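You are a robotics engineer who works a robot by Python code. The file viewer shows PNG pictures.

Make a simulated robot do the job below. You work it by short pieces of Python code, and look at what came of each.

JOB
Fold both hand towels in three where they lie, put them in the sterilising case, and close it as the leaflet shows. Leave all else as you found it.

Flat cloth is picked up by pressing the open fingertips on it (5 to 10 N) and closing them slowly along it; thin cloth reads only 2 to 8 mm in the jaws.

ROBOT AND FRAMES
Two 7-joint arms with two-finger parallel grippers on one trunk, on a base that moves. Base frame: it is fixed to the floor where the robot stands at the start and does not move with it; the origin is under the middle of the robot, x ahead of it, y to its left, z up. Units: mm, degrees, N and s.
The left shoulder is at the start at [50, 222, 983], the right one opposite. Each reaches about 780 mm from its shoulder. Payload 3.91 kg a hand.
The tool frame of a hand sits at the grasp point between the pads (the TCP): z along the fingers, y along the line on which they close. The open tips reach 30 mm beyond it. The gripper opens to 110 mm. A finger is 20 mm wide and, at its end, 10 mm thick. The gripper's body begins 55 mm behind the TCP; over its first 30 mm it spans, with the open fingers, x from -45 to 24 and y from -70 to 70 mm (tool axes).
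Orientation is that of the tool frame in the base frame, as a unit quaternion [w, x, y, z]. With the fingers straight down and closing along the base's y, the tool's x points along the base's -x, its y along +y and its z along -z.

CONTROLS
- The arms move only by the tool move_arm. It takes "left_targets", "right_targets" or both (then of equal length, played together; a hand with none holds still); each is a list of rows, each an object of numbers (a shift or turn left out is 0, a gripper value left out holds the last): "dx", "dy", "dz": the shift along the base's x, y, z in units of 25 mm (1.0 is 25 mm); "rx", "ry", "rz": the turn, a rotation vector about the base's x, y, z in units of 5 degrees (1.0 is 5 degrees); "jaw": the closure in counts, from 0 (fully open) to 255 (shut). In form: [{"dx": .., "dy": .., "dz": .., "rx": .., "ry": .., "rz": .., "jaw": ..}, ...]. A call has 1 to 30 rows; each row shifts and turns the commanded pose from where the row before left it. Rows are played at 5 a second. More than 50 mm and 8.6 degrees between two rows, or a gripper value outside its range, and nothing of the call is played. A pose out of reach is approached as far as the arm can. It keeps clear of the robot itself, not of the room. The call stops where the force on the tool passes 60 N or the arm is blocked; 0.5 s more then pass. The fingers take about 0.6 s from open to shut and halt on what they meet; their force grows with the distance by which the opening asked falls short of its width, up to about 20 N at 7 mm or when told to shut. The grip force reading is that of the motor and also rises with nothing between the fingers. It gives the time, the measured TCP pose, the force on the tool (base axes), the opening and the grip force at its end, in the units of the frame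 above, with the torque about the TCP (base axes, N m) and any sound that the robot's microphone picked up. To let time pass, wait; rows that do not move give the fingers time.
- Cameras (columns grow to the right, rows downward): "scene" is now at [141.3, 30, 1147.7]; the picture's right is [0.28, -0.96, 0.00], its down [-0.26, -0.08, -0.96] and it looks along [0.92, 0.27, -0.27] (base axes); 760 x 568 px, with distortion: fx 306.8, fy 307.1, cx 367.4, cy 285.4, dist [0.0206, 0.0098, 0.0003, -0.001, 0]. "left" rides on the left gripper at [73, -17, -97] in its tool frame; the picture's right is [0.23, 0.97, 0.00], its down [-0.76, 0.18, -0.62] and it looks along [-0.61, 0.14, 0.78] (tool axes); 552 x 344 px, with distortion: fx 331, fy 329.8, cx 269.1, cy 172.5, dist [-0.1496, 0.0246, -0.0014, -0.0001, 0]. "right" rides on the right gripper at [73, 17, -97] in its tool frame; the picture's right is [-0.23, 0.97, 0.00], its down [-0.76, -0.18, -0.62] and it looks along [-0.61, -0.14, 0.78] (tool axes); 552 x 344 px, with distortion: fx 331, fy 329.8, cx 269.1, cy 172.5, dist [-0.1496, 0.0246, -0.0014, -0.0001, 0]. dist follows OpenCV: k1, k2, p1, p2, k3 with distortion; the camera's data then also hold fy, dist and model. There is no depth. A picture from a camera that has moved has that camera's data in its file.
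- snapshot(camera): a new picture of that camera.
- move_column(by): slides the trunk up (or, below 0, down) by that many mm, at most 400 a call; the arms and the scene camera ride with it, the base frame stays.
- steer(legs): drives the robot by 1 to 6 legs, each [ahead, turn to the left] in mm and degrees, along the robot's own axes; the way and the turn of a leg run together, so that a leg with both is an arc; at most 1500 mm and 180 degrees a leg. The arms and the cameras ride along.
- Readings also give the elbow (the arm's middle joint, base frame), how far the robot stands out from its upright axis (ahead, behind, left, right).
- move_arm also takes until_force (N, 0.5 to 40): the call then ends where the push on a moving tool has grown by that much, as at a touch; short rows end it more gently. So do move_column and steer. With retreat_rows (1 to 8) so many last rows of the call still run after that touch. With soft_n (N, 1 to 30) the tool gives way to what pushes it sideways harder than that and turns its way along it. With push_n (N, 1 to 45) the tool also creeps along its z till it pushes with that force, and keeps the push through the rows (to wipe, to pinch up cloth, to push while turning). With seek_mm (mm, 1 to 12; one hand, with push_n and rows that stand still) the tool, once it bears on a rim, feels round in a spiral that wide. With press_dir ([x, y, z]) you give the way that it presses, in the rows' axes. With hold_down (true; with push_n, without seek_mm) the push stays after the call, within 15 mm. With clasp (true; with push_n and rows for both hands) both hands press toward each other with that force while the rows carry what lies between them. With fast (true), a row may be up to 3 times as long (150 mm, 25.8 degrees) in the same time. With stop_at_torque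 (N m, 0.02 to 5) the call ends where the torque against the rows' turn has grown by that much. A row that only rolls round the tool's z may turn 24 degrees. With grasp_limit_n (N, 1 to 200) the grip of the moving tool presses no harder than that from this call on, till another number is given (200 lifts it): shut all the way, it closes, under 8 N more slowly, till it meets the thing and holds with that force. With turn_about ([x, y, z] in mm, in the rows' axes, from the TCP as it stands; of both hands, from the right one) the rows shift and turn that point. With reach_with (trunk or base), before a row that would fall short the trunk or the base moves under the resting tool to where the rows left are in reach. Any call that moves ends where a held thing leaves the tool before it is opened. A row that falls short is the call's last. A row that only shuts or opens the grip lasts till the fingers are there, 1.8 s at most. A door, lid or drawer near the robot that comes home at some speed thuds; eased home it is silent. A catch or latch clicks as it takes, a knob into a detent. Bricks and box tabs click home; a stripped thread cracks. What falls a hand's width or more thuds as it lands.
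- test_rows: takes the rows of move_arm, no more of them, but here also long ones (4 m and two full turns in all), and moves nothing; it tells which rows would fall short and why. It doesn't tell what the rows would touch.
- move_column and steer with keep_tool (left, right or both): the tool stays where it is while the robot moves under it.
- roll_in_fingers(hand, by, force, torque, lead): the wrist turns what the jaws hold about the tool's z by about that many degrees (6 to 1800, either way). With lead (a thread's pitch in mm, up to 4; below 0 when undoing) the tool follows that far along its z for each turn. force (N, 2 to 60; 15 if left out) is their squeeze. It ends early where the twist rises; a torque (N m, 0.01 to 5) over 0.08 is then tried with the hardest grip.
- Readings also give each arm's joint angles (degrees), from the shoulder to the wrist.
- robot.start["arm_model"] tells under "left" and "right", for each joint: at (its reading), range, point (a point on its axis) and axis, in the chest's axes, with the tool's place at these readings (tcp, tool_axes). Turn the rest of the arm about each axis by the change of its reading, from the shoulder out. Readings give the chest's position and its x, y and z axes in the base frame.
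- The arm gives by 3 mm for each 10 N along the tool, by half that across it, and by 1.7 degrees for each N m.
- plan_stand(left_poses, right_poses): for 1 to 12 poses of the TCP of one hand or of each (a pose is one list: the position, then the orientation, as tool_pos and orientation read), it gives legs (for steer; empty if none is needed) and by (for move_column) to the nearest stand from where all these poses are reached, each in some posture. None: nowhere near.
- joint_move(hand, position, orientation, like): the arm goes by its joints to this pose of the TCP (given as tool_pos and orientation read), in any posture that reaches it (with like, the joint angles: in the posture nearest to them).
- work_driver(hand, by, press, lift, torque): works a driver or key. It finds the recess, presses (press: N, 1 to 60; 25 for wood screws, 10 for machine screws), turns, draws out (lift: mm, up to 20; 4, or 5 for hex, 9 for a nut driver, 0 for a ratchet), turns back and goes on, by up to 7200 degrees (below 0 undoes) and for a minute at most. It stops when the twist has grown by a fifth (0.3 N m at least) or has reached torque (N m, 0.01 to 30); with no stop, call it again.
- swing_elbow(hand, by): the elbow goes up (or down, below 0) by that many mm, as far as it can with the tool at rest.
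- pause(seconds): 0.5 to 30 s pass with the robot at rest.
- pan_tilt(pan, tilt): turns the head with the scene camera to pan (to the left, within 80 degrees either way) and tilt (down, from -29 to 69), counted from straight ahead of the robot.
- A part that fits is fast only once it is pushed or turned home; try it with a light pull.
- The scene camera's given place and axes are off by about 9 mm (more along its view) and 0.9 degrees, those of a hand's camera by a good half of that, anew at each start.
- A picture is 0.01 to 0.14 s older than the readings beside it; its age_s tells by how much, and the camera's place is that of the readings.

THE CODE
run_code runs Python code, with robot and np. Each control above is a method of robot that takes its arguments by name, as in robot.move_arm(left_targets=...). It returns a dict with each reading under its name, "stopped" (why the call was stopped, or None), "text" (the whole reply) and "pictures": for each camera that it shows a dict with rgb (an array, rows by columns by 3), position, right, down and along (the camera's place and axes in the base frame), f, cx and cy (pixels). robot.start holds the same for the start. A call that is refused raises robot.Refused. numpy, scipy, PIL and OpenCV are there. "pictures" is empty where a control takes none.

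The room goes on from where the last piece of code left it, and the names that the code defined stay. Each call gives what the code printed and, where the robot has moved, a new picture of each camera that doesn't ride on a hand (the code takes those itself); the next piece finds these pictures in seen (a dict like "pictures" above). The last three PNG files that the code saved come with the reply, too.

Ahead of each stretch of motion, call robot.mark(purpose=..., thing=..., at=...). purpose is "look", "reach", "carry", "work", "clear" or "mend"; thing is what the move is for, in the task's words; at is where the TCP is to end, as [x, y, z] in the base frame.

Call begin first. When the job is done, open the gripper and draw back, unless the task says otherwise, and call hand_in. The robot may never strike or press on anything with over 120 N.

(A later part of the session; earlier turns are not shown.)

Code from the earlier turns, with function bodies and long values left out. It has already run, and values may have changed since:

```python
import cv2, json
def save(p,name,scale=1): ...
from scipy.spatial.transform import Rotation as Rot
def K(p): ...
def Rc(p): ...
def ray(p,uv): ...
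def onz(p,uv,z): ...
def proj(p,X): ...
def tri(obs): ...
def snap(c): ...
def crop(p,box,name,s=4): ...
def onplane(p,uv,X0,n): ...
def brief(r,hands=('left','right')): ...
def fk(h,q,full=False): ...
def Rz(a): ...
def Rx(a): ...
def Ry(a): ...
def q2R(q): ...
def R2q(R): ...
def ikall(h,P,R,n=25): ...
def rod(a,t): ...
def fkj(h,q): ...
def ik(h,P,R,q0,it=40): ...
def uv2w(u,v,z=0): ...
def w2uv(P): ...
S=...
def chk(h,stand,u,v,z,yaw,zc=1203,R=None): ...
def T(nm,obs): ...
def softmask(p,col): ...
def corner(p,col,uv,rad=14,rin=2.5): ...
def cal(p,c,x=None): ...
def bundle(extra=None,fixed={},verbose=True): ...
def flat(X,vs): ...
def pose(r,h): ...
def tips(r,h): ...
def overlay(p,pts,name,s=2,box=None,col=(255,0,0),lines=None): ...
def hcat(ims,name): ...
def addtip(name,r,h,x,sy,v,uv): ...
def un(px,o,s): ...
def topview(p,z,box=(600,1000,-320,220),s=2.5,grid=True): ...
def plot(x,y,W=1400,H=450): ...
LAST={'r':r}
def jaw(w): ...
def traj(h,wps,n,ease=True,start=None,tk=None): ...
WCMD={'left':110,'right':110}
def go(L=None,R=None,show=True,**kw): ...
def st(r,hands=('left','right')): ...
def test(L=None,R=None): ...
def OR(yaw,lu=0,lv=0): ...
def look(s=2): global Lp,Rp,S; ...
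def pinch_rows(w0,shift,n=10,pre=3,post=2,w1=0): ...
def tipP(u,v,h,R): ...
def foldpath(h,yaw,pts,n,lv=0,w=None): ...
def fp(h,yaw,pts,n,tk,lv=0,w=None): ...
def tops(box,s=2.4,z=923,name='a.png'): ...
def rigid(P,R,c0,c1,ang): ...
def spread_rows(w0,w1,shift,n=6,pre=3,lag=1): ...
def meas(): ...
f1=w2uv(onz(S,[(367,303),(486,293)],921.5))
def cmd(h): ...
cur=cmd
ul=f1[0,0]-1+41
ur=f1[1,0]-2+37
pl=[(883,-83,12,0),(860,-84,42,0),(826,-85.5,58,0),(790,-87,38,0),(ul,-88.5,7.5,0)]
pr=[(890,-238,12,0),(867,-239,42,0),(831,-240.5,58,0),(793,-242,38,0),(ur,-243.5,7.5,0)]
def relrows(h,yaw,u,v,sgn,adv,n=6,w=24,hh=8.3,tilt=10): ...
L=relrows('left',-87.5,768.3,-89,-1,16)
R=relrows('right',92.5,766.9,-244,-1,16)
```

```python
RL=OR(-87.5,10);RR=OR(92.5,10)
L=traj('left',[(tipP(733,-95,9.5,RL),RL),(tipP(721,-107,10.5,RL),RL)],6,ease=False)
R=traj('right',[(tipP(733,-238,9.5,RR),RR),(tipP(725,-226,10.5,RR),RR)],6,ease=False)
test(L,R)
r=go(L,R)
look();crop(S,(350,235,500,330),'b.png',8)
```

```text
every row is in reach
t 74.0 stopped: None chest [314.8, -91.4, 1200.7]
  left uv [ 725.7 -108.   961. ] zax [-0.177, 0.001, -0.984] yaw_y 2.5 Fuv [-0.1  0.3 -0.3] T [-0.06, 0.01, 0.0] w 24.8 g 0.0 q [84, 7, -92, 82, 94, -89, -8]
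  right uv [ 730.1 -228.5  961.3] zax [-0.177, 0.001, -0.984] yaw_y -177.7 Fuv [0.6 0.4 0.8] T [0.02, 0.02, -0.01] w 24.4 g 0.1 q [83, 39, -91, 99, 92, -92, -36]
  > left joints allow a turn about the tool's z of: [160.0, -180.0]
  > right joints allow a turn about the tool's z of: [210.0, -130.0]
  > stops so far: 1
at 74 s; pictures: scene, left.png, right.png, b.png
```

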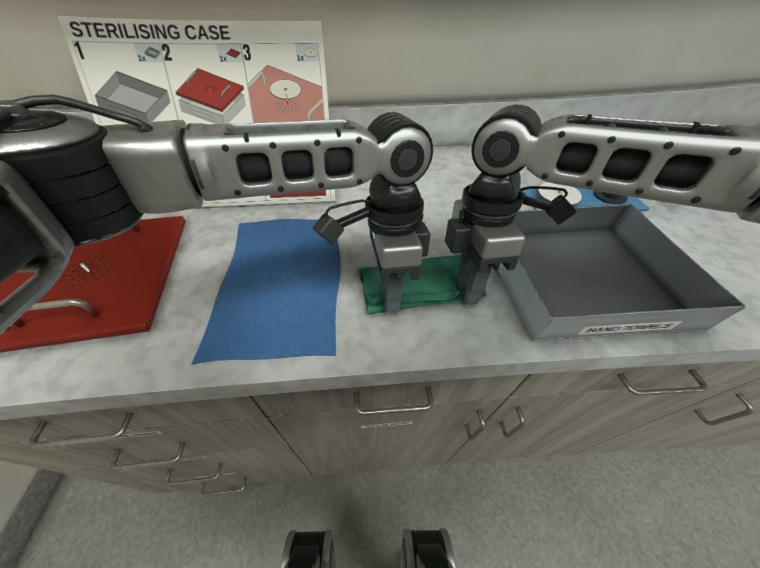

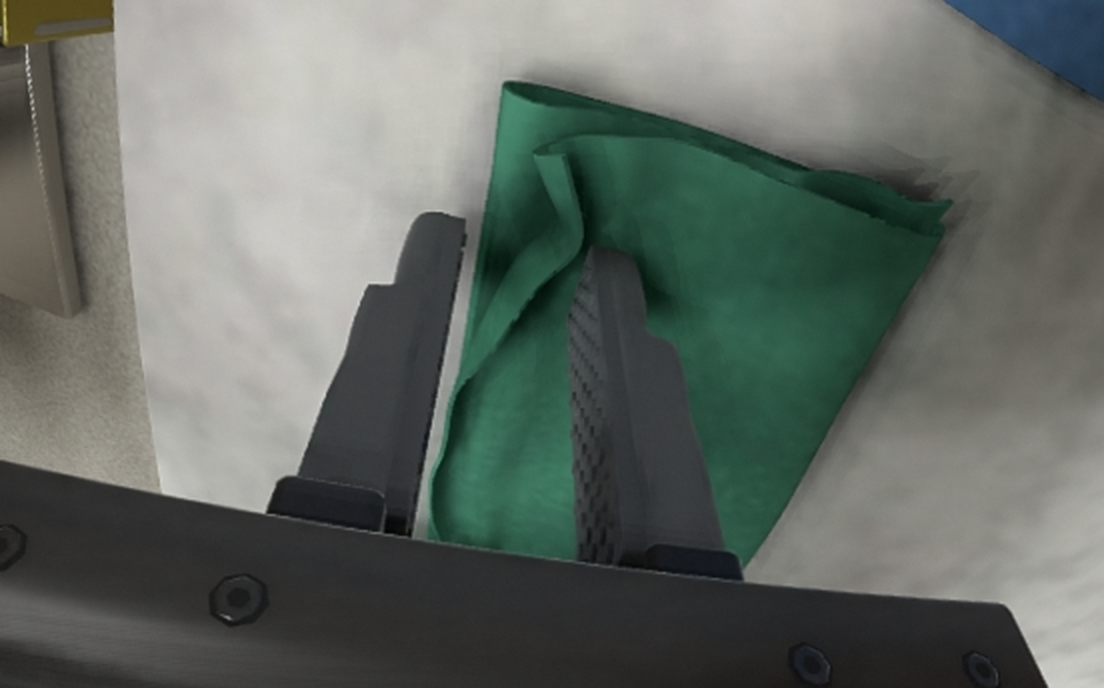

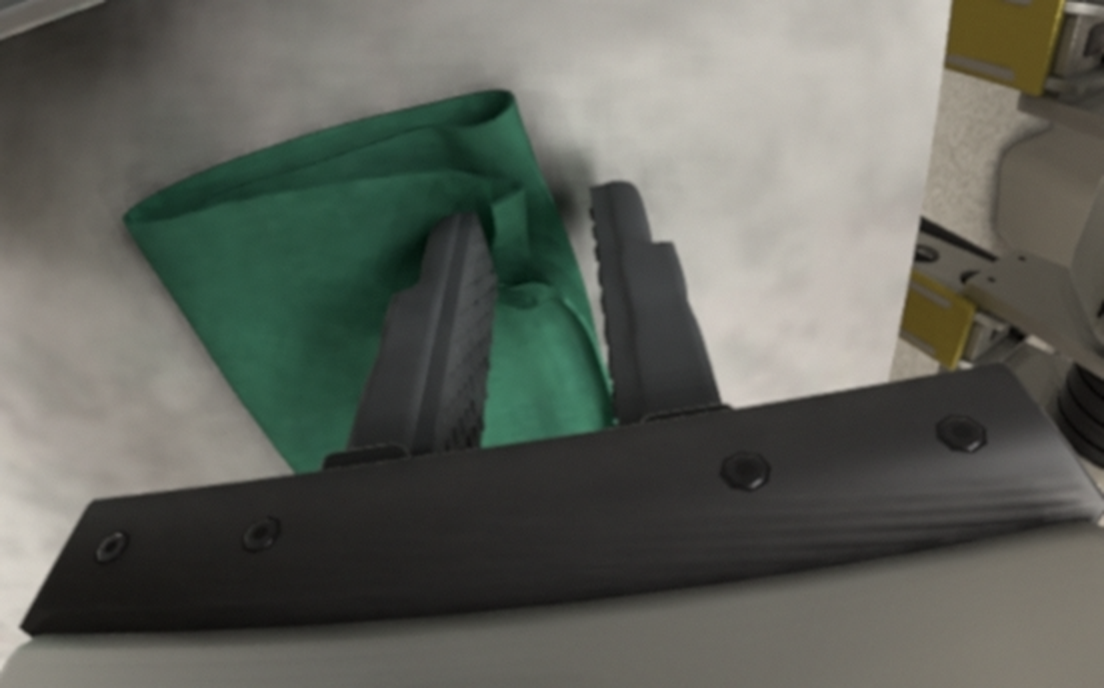

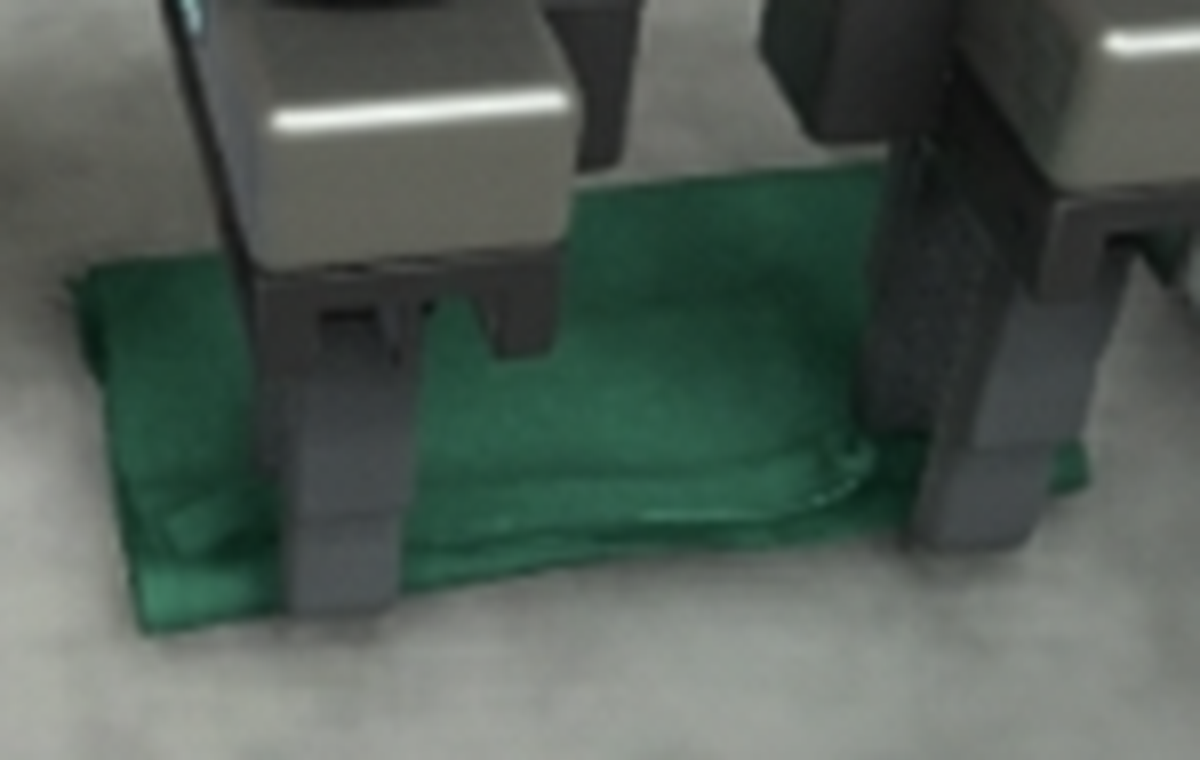

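```python
robot.mark(purpose='clear',thing='green hand towel',at=uv2w(690,20,1000).tolist())
Pl,Rl=cur('left');Pr,Rr=cur('right')
RL=OR(-90-1.6-8);RR=OR(90-1.6-8)
gl=Rz(-8)@(uv2w(662,149,985)-uv2w(325.4,-41.7))+uv2w(325.4,-41.7);gr=Rz(-8)@(uv2w(657,-5,985)-uv2w(325.4,-41.7))+uv2w(325.4,-41.7)
L=traj('left',[(Pl+uv2w(0,3,22),Rl,25),(gl,RL,22)],10,tk=[.2,1])
R=traj('right',[(Pr+uv2w(0,2,22),Rr,25),(gr,RR,22)],10,tk=[.2,1])
test(L,R)
r=go(L,R)
robot.mark(purpose='reach',thing='blue hand towel, near corners',at=uv2w(662,149,985).tolist())
r=robot.steer(legs=[[0,8.0]]);LAST['r']=r;st(r);print(r['robot x, y, heading'])
look();crop(S,(380,215,560,350),'b.png',7)
```

```text
every row is in reach
t 76.6 stopped: None chest [316.4, -89.9, 1207.2]
  left uv [685.7 100.1 984.9] zax [0.0, 0.0, -1.0] yaw_y -9.2 Fuv [ 0.2 -0.9 -0.1] T [0.02, 0.0, 0.0] w 22.8 g 0.1 q [86, 51, -93, 126, 85, -87, -20]
  right uv [659.8 -47.4 987.6] zax [-0.004, -0.004, -1.0] yaw_y 170.6 Fuv [-0.9  1.3 -1. ] T [0.03, -0.01, 0.0] w 22.9 g 0.0 q [86, 13, -92, 109, 85, -89, 11]
  > left joints allow a turn about the tool's z of: [150.0, -190.0]
  > right joints allow a turn about the tool's z of: [160.0, -180.0]
  > stops so far: 1
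t 77.8 stopped: None chest [316.3, -89.9, 1207.2]
  left uv [661.4 147.1 984.2] zax [0.006, 0.0, -1.0] yaw_y -1.2 Fuv [-0.5 -0.3  0.3] T [0.03, -0.01, 0.01] w 22.8 g 0.0 q [86, 51, -93, 126, 84, -87, -19]
  right uv [657.7  -2.8 986.3] zax [0.0, -0.003, -1.0] yaw_y 178.3 Fuv [-0.2 -0.7  0.3] T [-0.01, -0.01, 0.02] w 22.9 g 0.0 q [86, 13, -92, 109, 85, -89, 11]
  > stops so far: 1
[315.3, -86.9, -5.6]
at 78 s; pictures: scene, left.png, right.png, b.png
```

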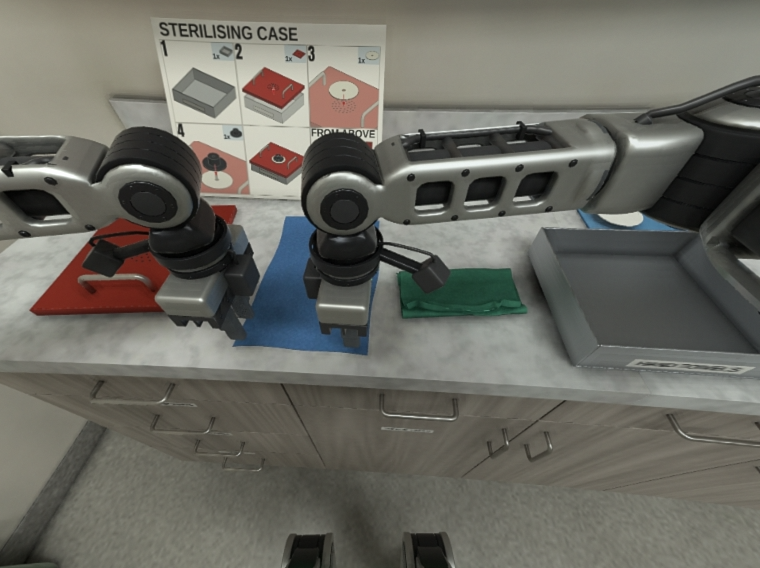

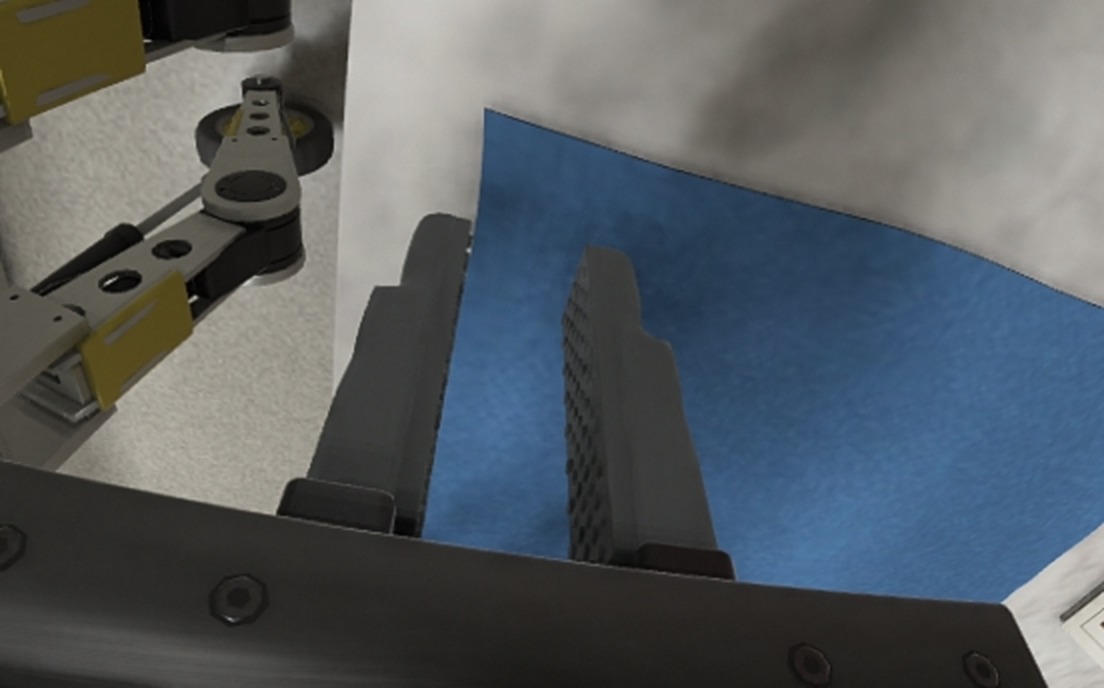

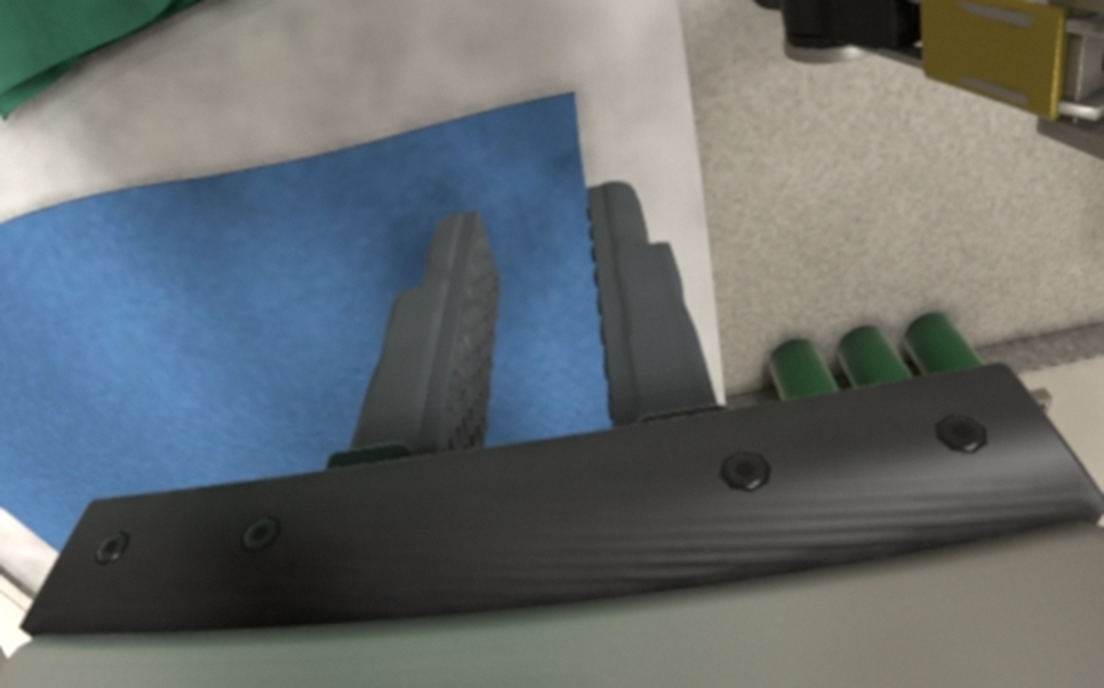

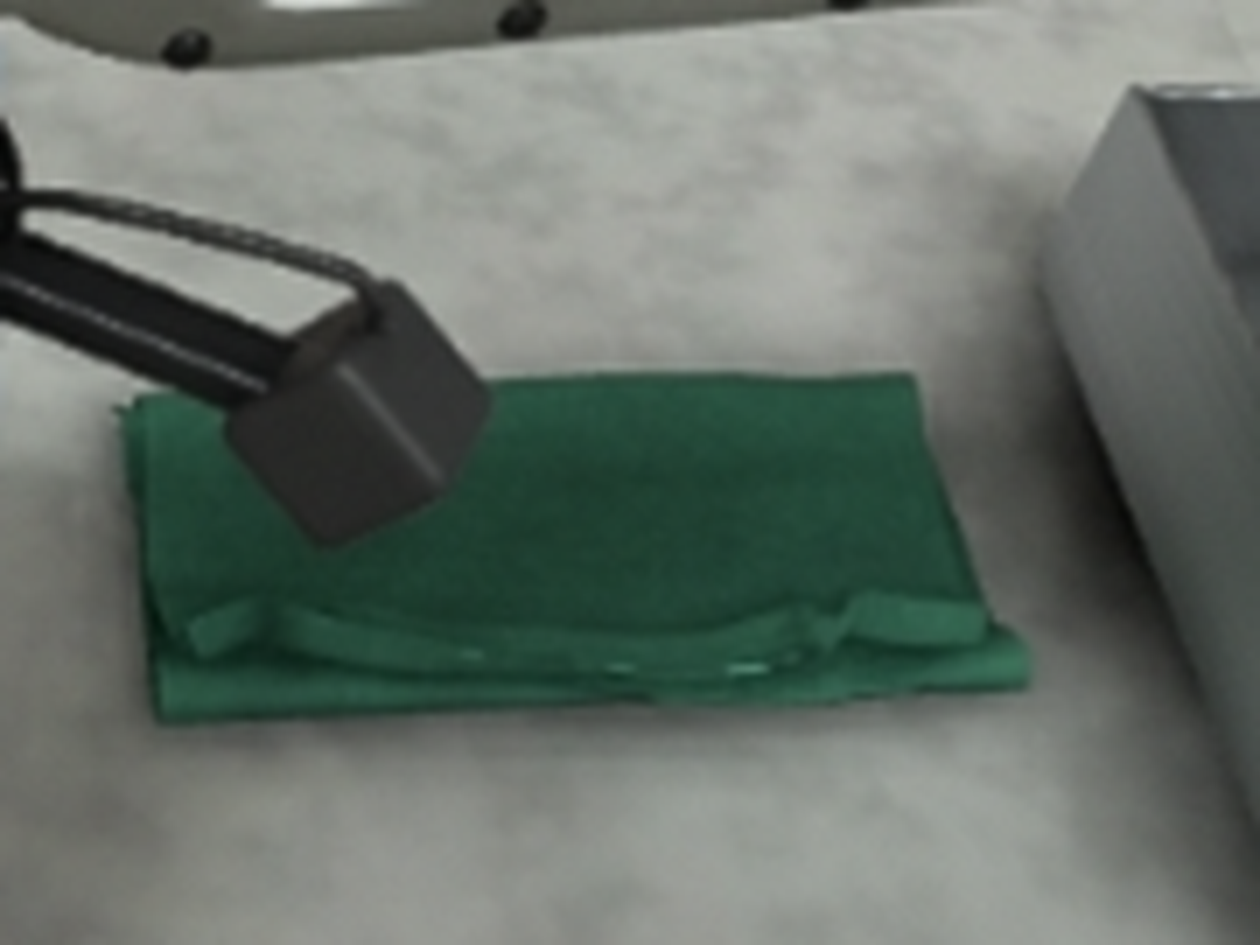

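```python
def edge_at(p,col,v,u0,u1,z=921.5):
    us=np.arange(u0,u1,0.25);px=proj(p,[uv2w(u,v,z) for u in us]).astype(np.float32)
    m=cv2.remap(softmask(p,col),px[None,:,0],px[None,:,1],cv2.INTER_LINEAR)[0]
    a,b=np.median(m[:8]),np.median(m[-8:]);i=np.argmax((m-(a+b)/2)*np.sign(b-a)>0);return us[i]
print(w2uv(onz(Lp,[(242,54)],921.5)),w2uv(onz(Rp,[(287,46)],921.5)))
print([edge_at(Lp,'blue',v,640,662) for v in (160,155,150)],[edge_at(Rp,'blue',v,636,656) for v in (-15,-10,-4)])
eL=edge_at(Lp,'blue',152,640,662);eR=edge_at(Rp,'blue',-8,636,656)
RL=OR(-91.6);RR=OR(88.4)
robot.mark(purpose='reach',thing='blue hand towel, near corners',at=uv2w(eL+11,150,952).tolist())
L=traj('left',[(uv2w(eL+11.3,150,953.5),RL,24.5)],5);R=traj('right',[(uv2w(eR+11.3,-4,953.5),RR,24.5)],5)
r=go(L,R);look()
```

```text
[[650.8 169.5 921.5]] [[644.4 -21.2 921.5]]
[np.float64(652.0), np.float64(652.5), np.float64(653.0)] [np.float64(645.5), np.float64(646.25), np.float64(647.0)]
t 79.6 stopped: None chest [316.3, -89.8, 1207.2]
  left uv [664.1 151.3 952.8] zax [0.007, -0.001, -1.0] yaw_y -1.8 Fuv [ 0.  -0.7 -0.3] T [0.0, -0.02, 0.01] w 24.3 g 0.0 q [82, 51, -95, 124, 79, -84, -21]
  right uv [658.5  -2.9 953.8] zax [-0.001, -0.004, -1.0] yaw_y 178.3 Fuv [-0.2  0.1 -0.5] T [-0.01, -0.01, -0.03] w 24.3 g 0.1 q [82, 13, -95, 108, 81, -86, 10]
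  > left joints allow a turn about the tool's z of: [150.0, -190.0]
  > right joints allow a turn about the tool's z of: [170.0, -180.0]
  > stops so far: 1
at 80 s; pictures: scene, left.png, right.png
```

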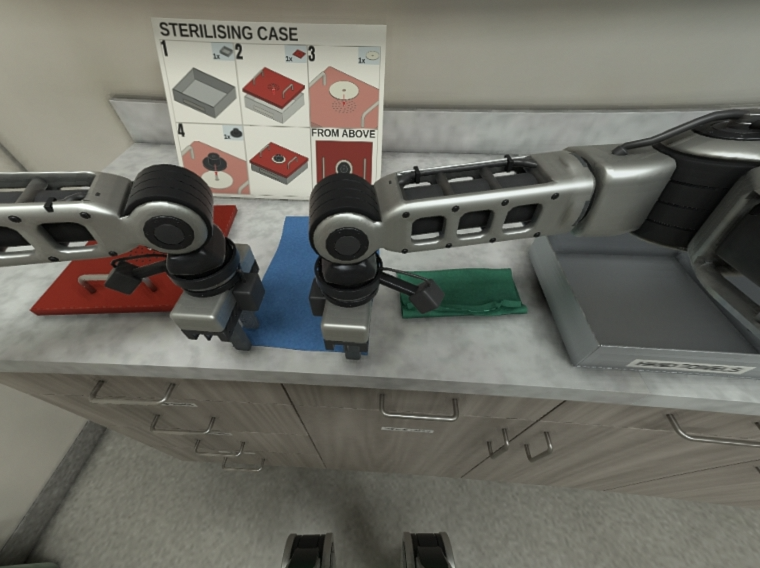

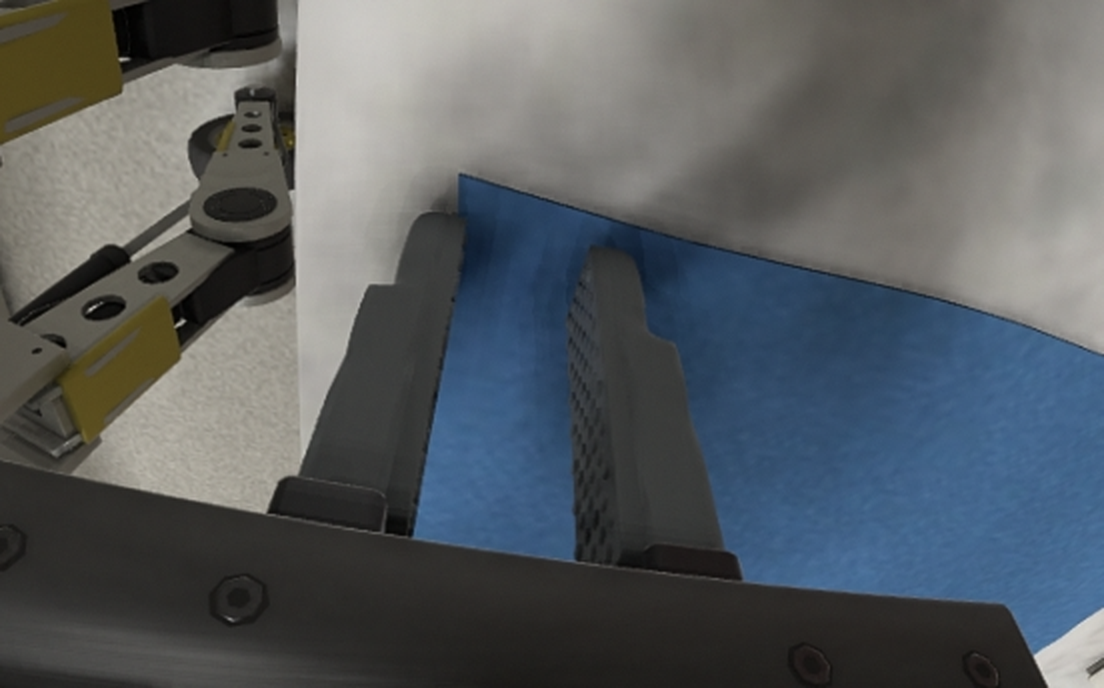

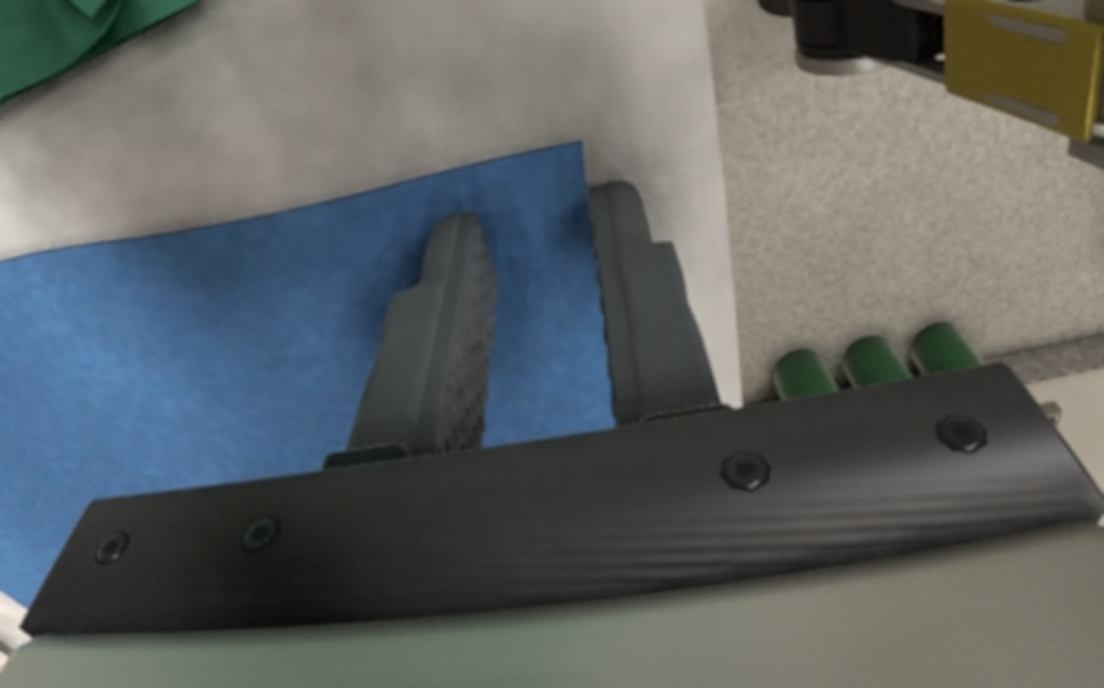

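```python
robot.mark(purpose='work',thing='blue hand towel: pinch the near hem',at=uv2w(657,151,951).tolist())
rows=spread_rows(24.5,0,uv2w(-6,0,0),n=7,pre=4,lag=2)+[{}]
rowsL=[dict(x) for x in rows];d=uv2w(-1.5,0,0)/25;rowsL[0].update(dx=float(d[0]),dy=float(d[1]))
r=go(rowsL,rows,push_n=7)
look();a=overlay(Lp,None,None,6,(200,70,330,180));b=overlay(Rp,None,None,6,(210,55,340,165));hcat([a,b],'t.png')
```

```text
t 84.0 stopped: None chest [315.9, -90.0, 1207.2]
  left uv [658.1 149.6 951.8] zax [0.009, -0.002, -1.0] yaw_y -1.6 Fuv [ 0.9 -0.4  7.2] T [0.0, -0.07, 0.01] w 2.2 g 20.2 q [82, 51, -95, 126, 79, -84, -20]
  right uv [653.7  -2.3 951.2] zax [0.003, 0.003, -1.0] yaw_y 178.5 Fuv [2.2 1.  7.6] T [-0.02, -0.04, 0.01] w 2.6 g 20.0 q [82, 13, -95, 109, 80, -86, 12]
  > left joints allow a turn about the tool's z of: [150.0, -190.0]
  > right joints allow a turn about the tool's z of: [170.0, -180.0]
  > stops so far: 1
at 84 s; pictures: scene, left.png, right.png, t.png
```

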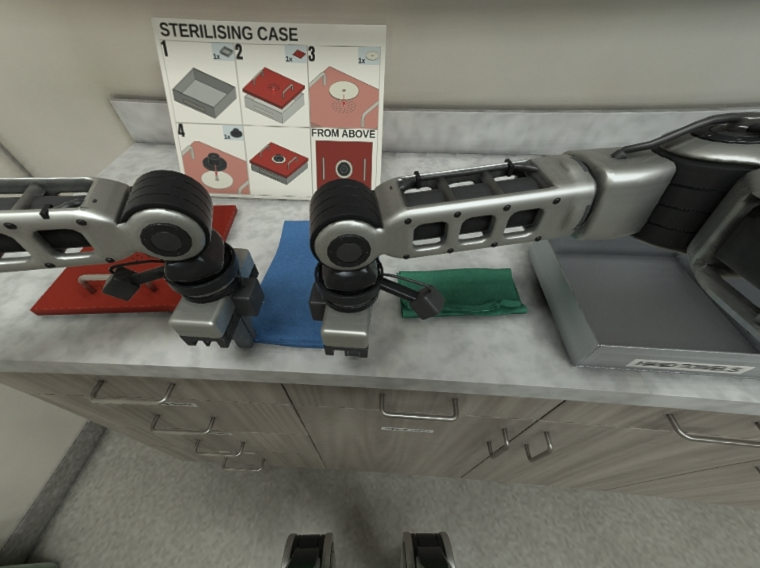

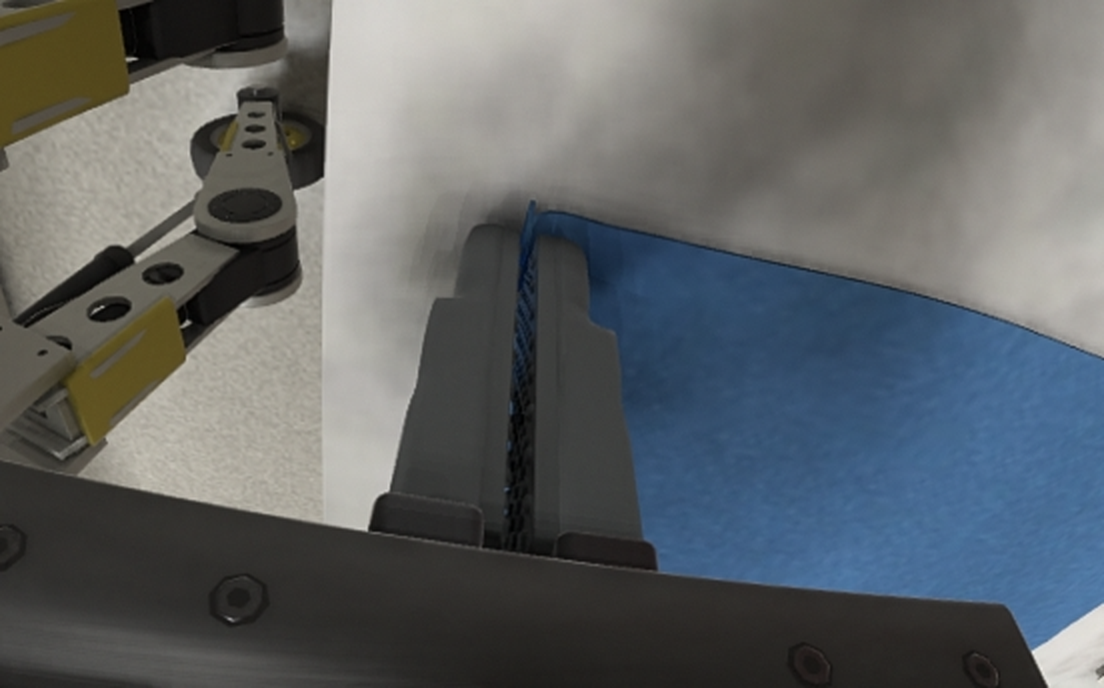

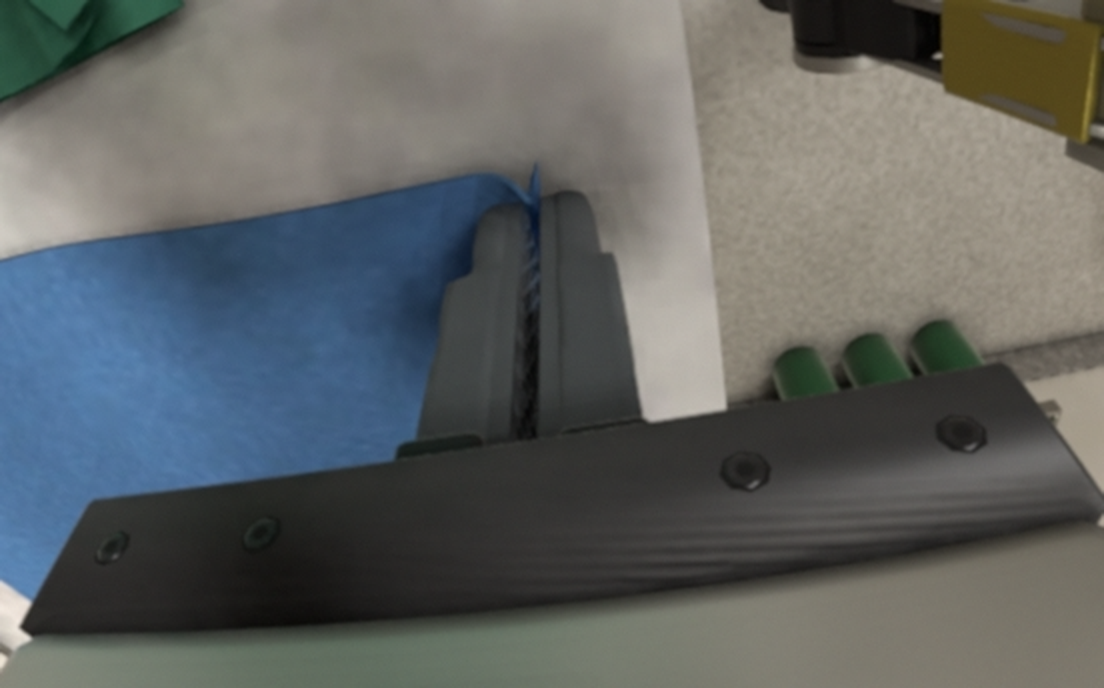

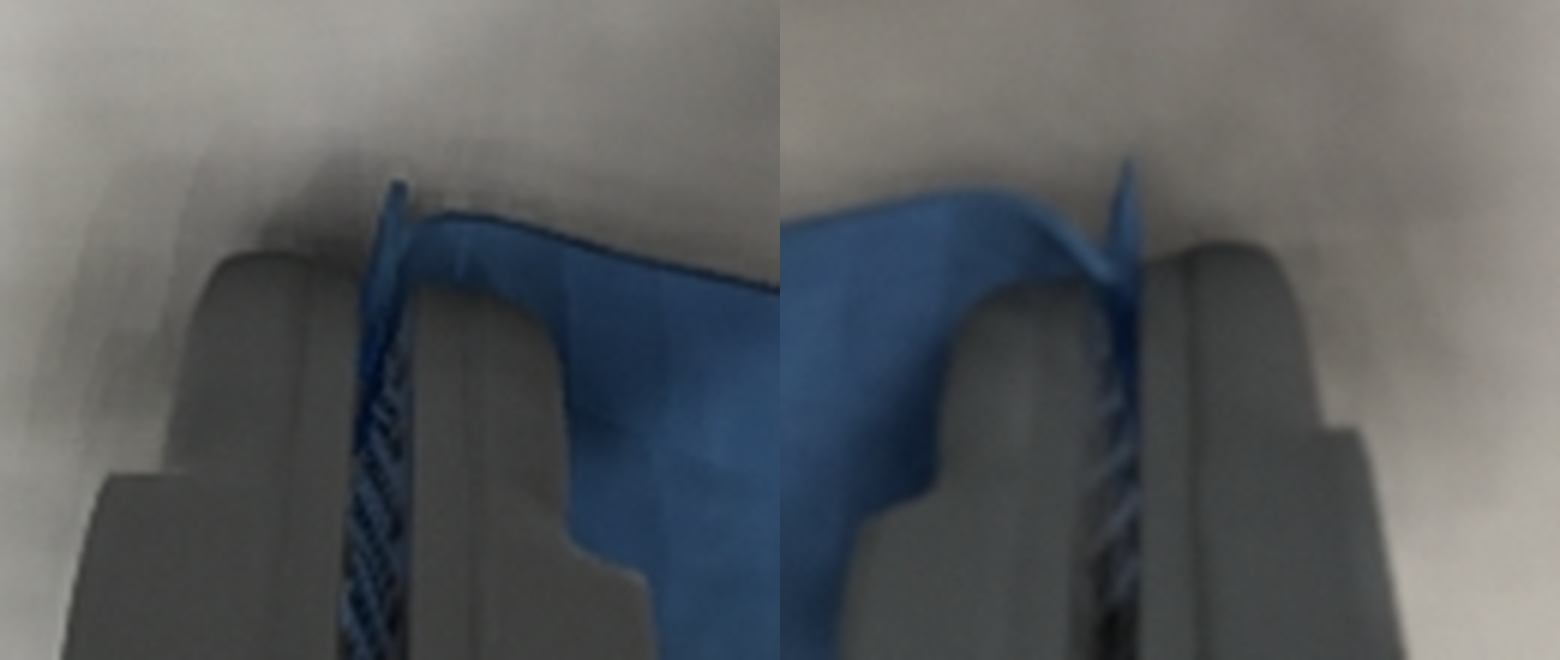

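```python
pl=[(663,149.5,10,0),(695,148.5,34,4),(735,147.5,45,10),(772,146.5,30,16),(796,145.5,9,20)]
pr=[(u-4.5,v-152,z,a) for u,v,z,a in pl]
L=foldpath('left',-91.6,pl,14);R=foldpath('right',88.4,pr,14)
test(L,R)
robot.mark(purpose='work',thing='blue hand towel: fold the near third over',at=tipP(796,145.5,9,OR(-91.6,20)).tolist())
r=go(L,R)
look();crop(S,(240,200,400,320),'b.png',8)
```

```text
every row is in reach
t 87.1 stopped: None chest [317.4, -89.6, 1208.5]
  left uv [805.  145.9 956.5] zax [-0.343, 0.003, -0.939] yaw_y -1.6 Fuv [ 0.6 -0.  -0.2] T [-0.02, -0.01, -0.01] w 1.9 g 20.2 q [83, 24, -92, 66, 98, -99, -53]
  right uv [801.4  -5.5 959. ] zax [-0.344, -0.007, -0.939] yaw_y 178.3 Fuv [ 0.4 -0.2  0.2] T [0.03, 0.02, -0.01] w 2.6 g 19.8 q [80, 1, -87, 51, 97, -98, -34]
  > left joints allow a turn about the tool's z of: [110.0, -230.0]
  > right joints allow a turn about the tool's z of: [210.0, -130.0]
  > stops so far: 1
at 87 s; pictures: scene, left.png, right.png, b.png
```

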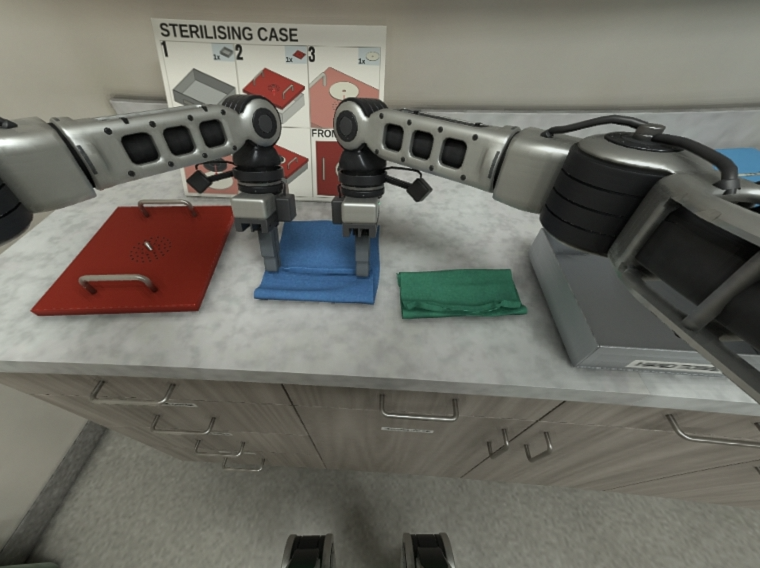

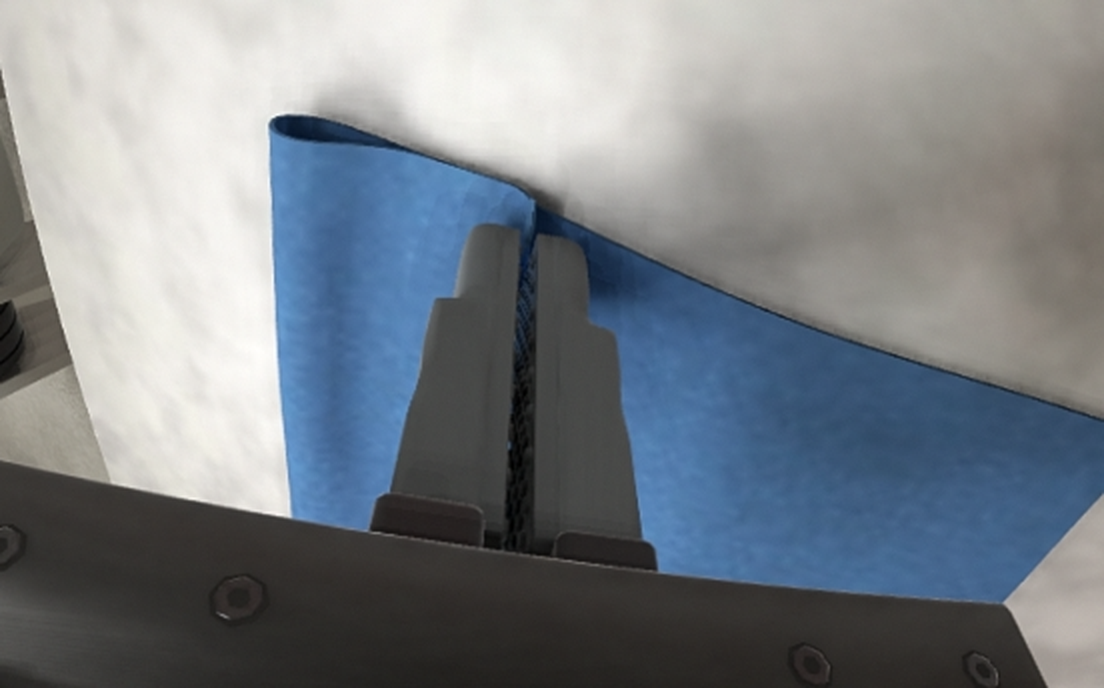

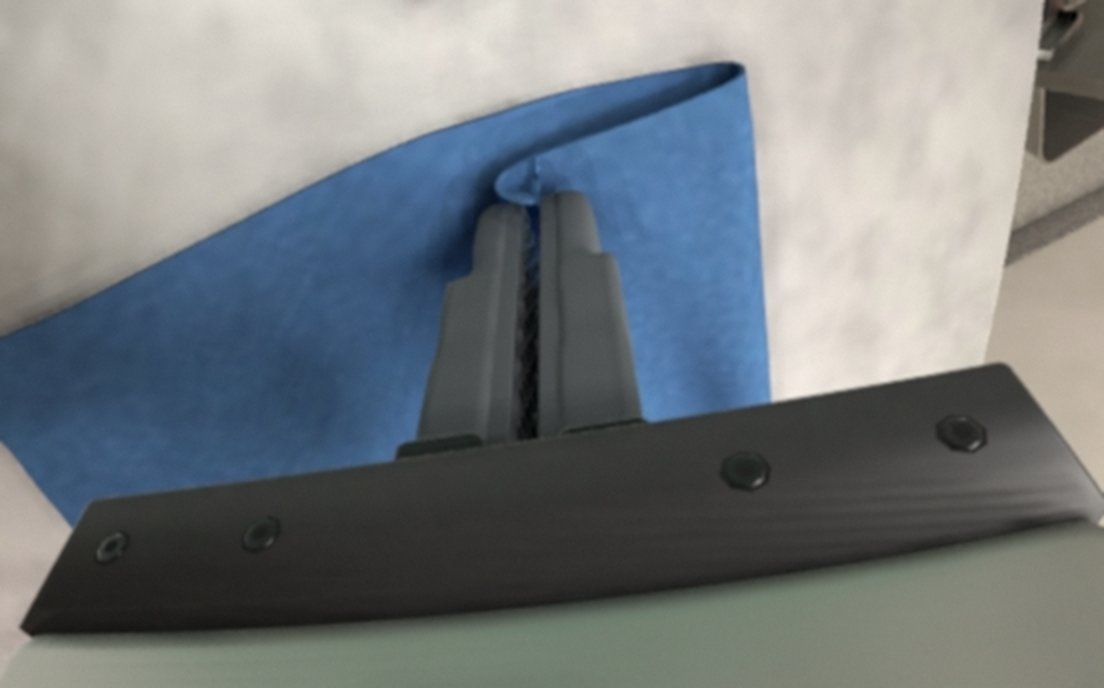

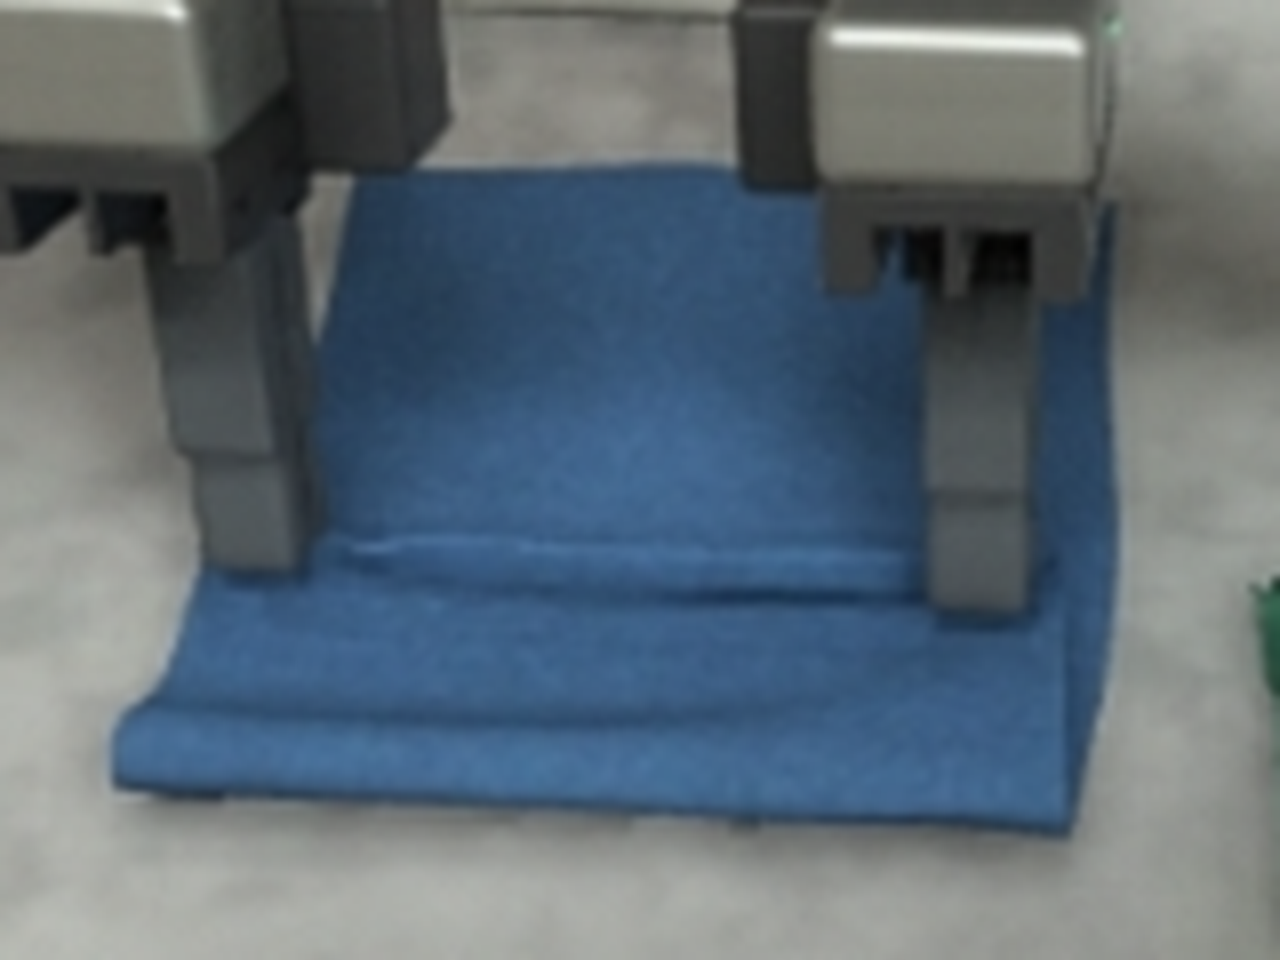

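```python
print(w2uv(onz(Lp,[(135,64)],925)),w2uv(onz(Rp,[(373,35)],925)),w2uv(onz(S,[(284.5,221)],921.5)))
robot.mark(purpose='work',thing='blue hand towel: lay the hem flat',at=uv2w(830,141,958).tolist())
def rel2(h,yaw,u,v,sgn,dv,adv=24,hh=6.3,w=24,tilt=0,n=8):
    R1=OR(yaw,sgn*8);R2=OR(yaw,-sgn*tilt)
    return [dict(jaw=jaw(7))]+traj(h,[(tipP(u+sgn*12,v,hh+2,R1),R1,18),(tipP(u+sgn*(adv+w/2),v+dv,hh,R2),R2,w)],n,ease=False,tk=[.45,1])
L=rel2('left',-91.6,794.7,145.9,1,-5);R=rel2('right',88.4,791,-5.5,1,3)
WCMD['left']=WCMD['right']=7
L=rel2('left',-91.6,794.7,145.9,1,-5);R=rel2('right',88.4,791,-5.5,1,3)
r=go(L,R)
look();crop(S,(240,200,400,320),'b.png',8)
```

```text
[[730.6 158.  925. ]] [[730.  -24.8 925. ]] [[931.3 158.  921.5]]
t 90.0 stopped: None chest [315.2, -90.5, 1207.5]
  left uv [832.1 142.  957.9] zax [-0.007, 0.001, -1.0] yaw_y -1.7 Fuv [ 0.4  0.2 -0.7] T [0.01, -0.02, -0.03] w 24.2 g 0.0 q [84, 30, -91, 80, 86, -85, -46]
  right uv [825.   -3.9 956.5] zax [-0.0, 0.003, -1.0] yaw_y 178.5 Fuv [-0.1 -0.   0. ] T [-0.01, -0.03, -0.03] w 24.1 g 0.1 q [84, 7, -92, 68, 85, -85, -24]
  > left joints allow a turn about the tool's z of: [120.0, -220.0]
  > right joints allow a turn about the tool's z of: [200.0, -140.0]
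  > stops so far: 1
at 90 s; pictures: scene, left.png, right.png, b.png
```

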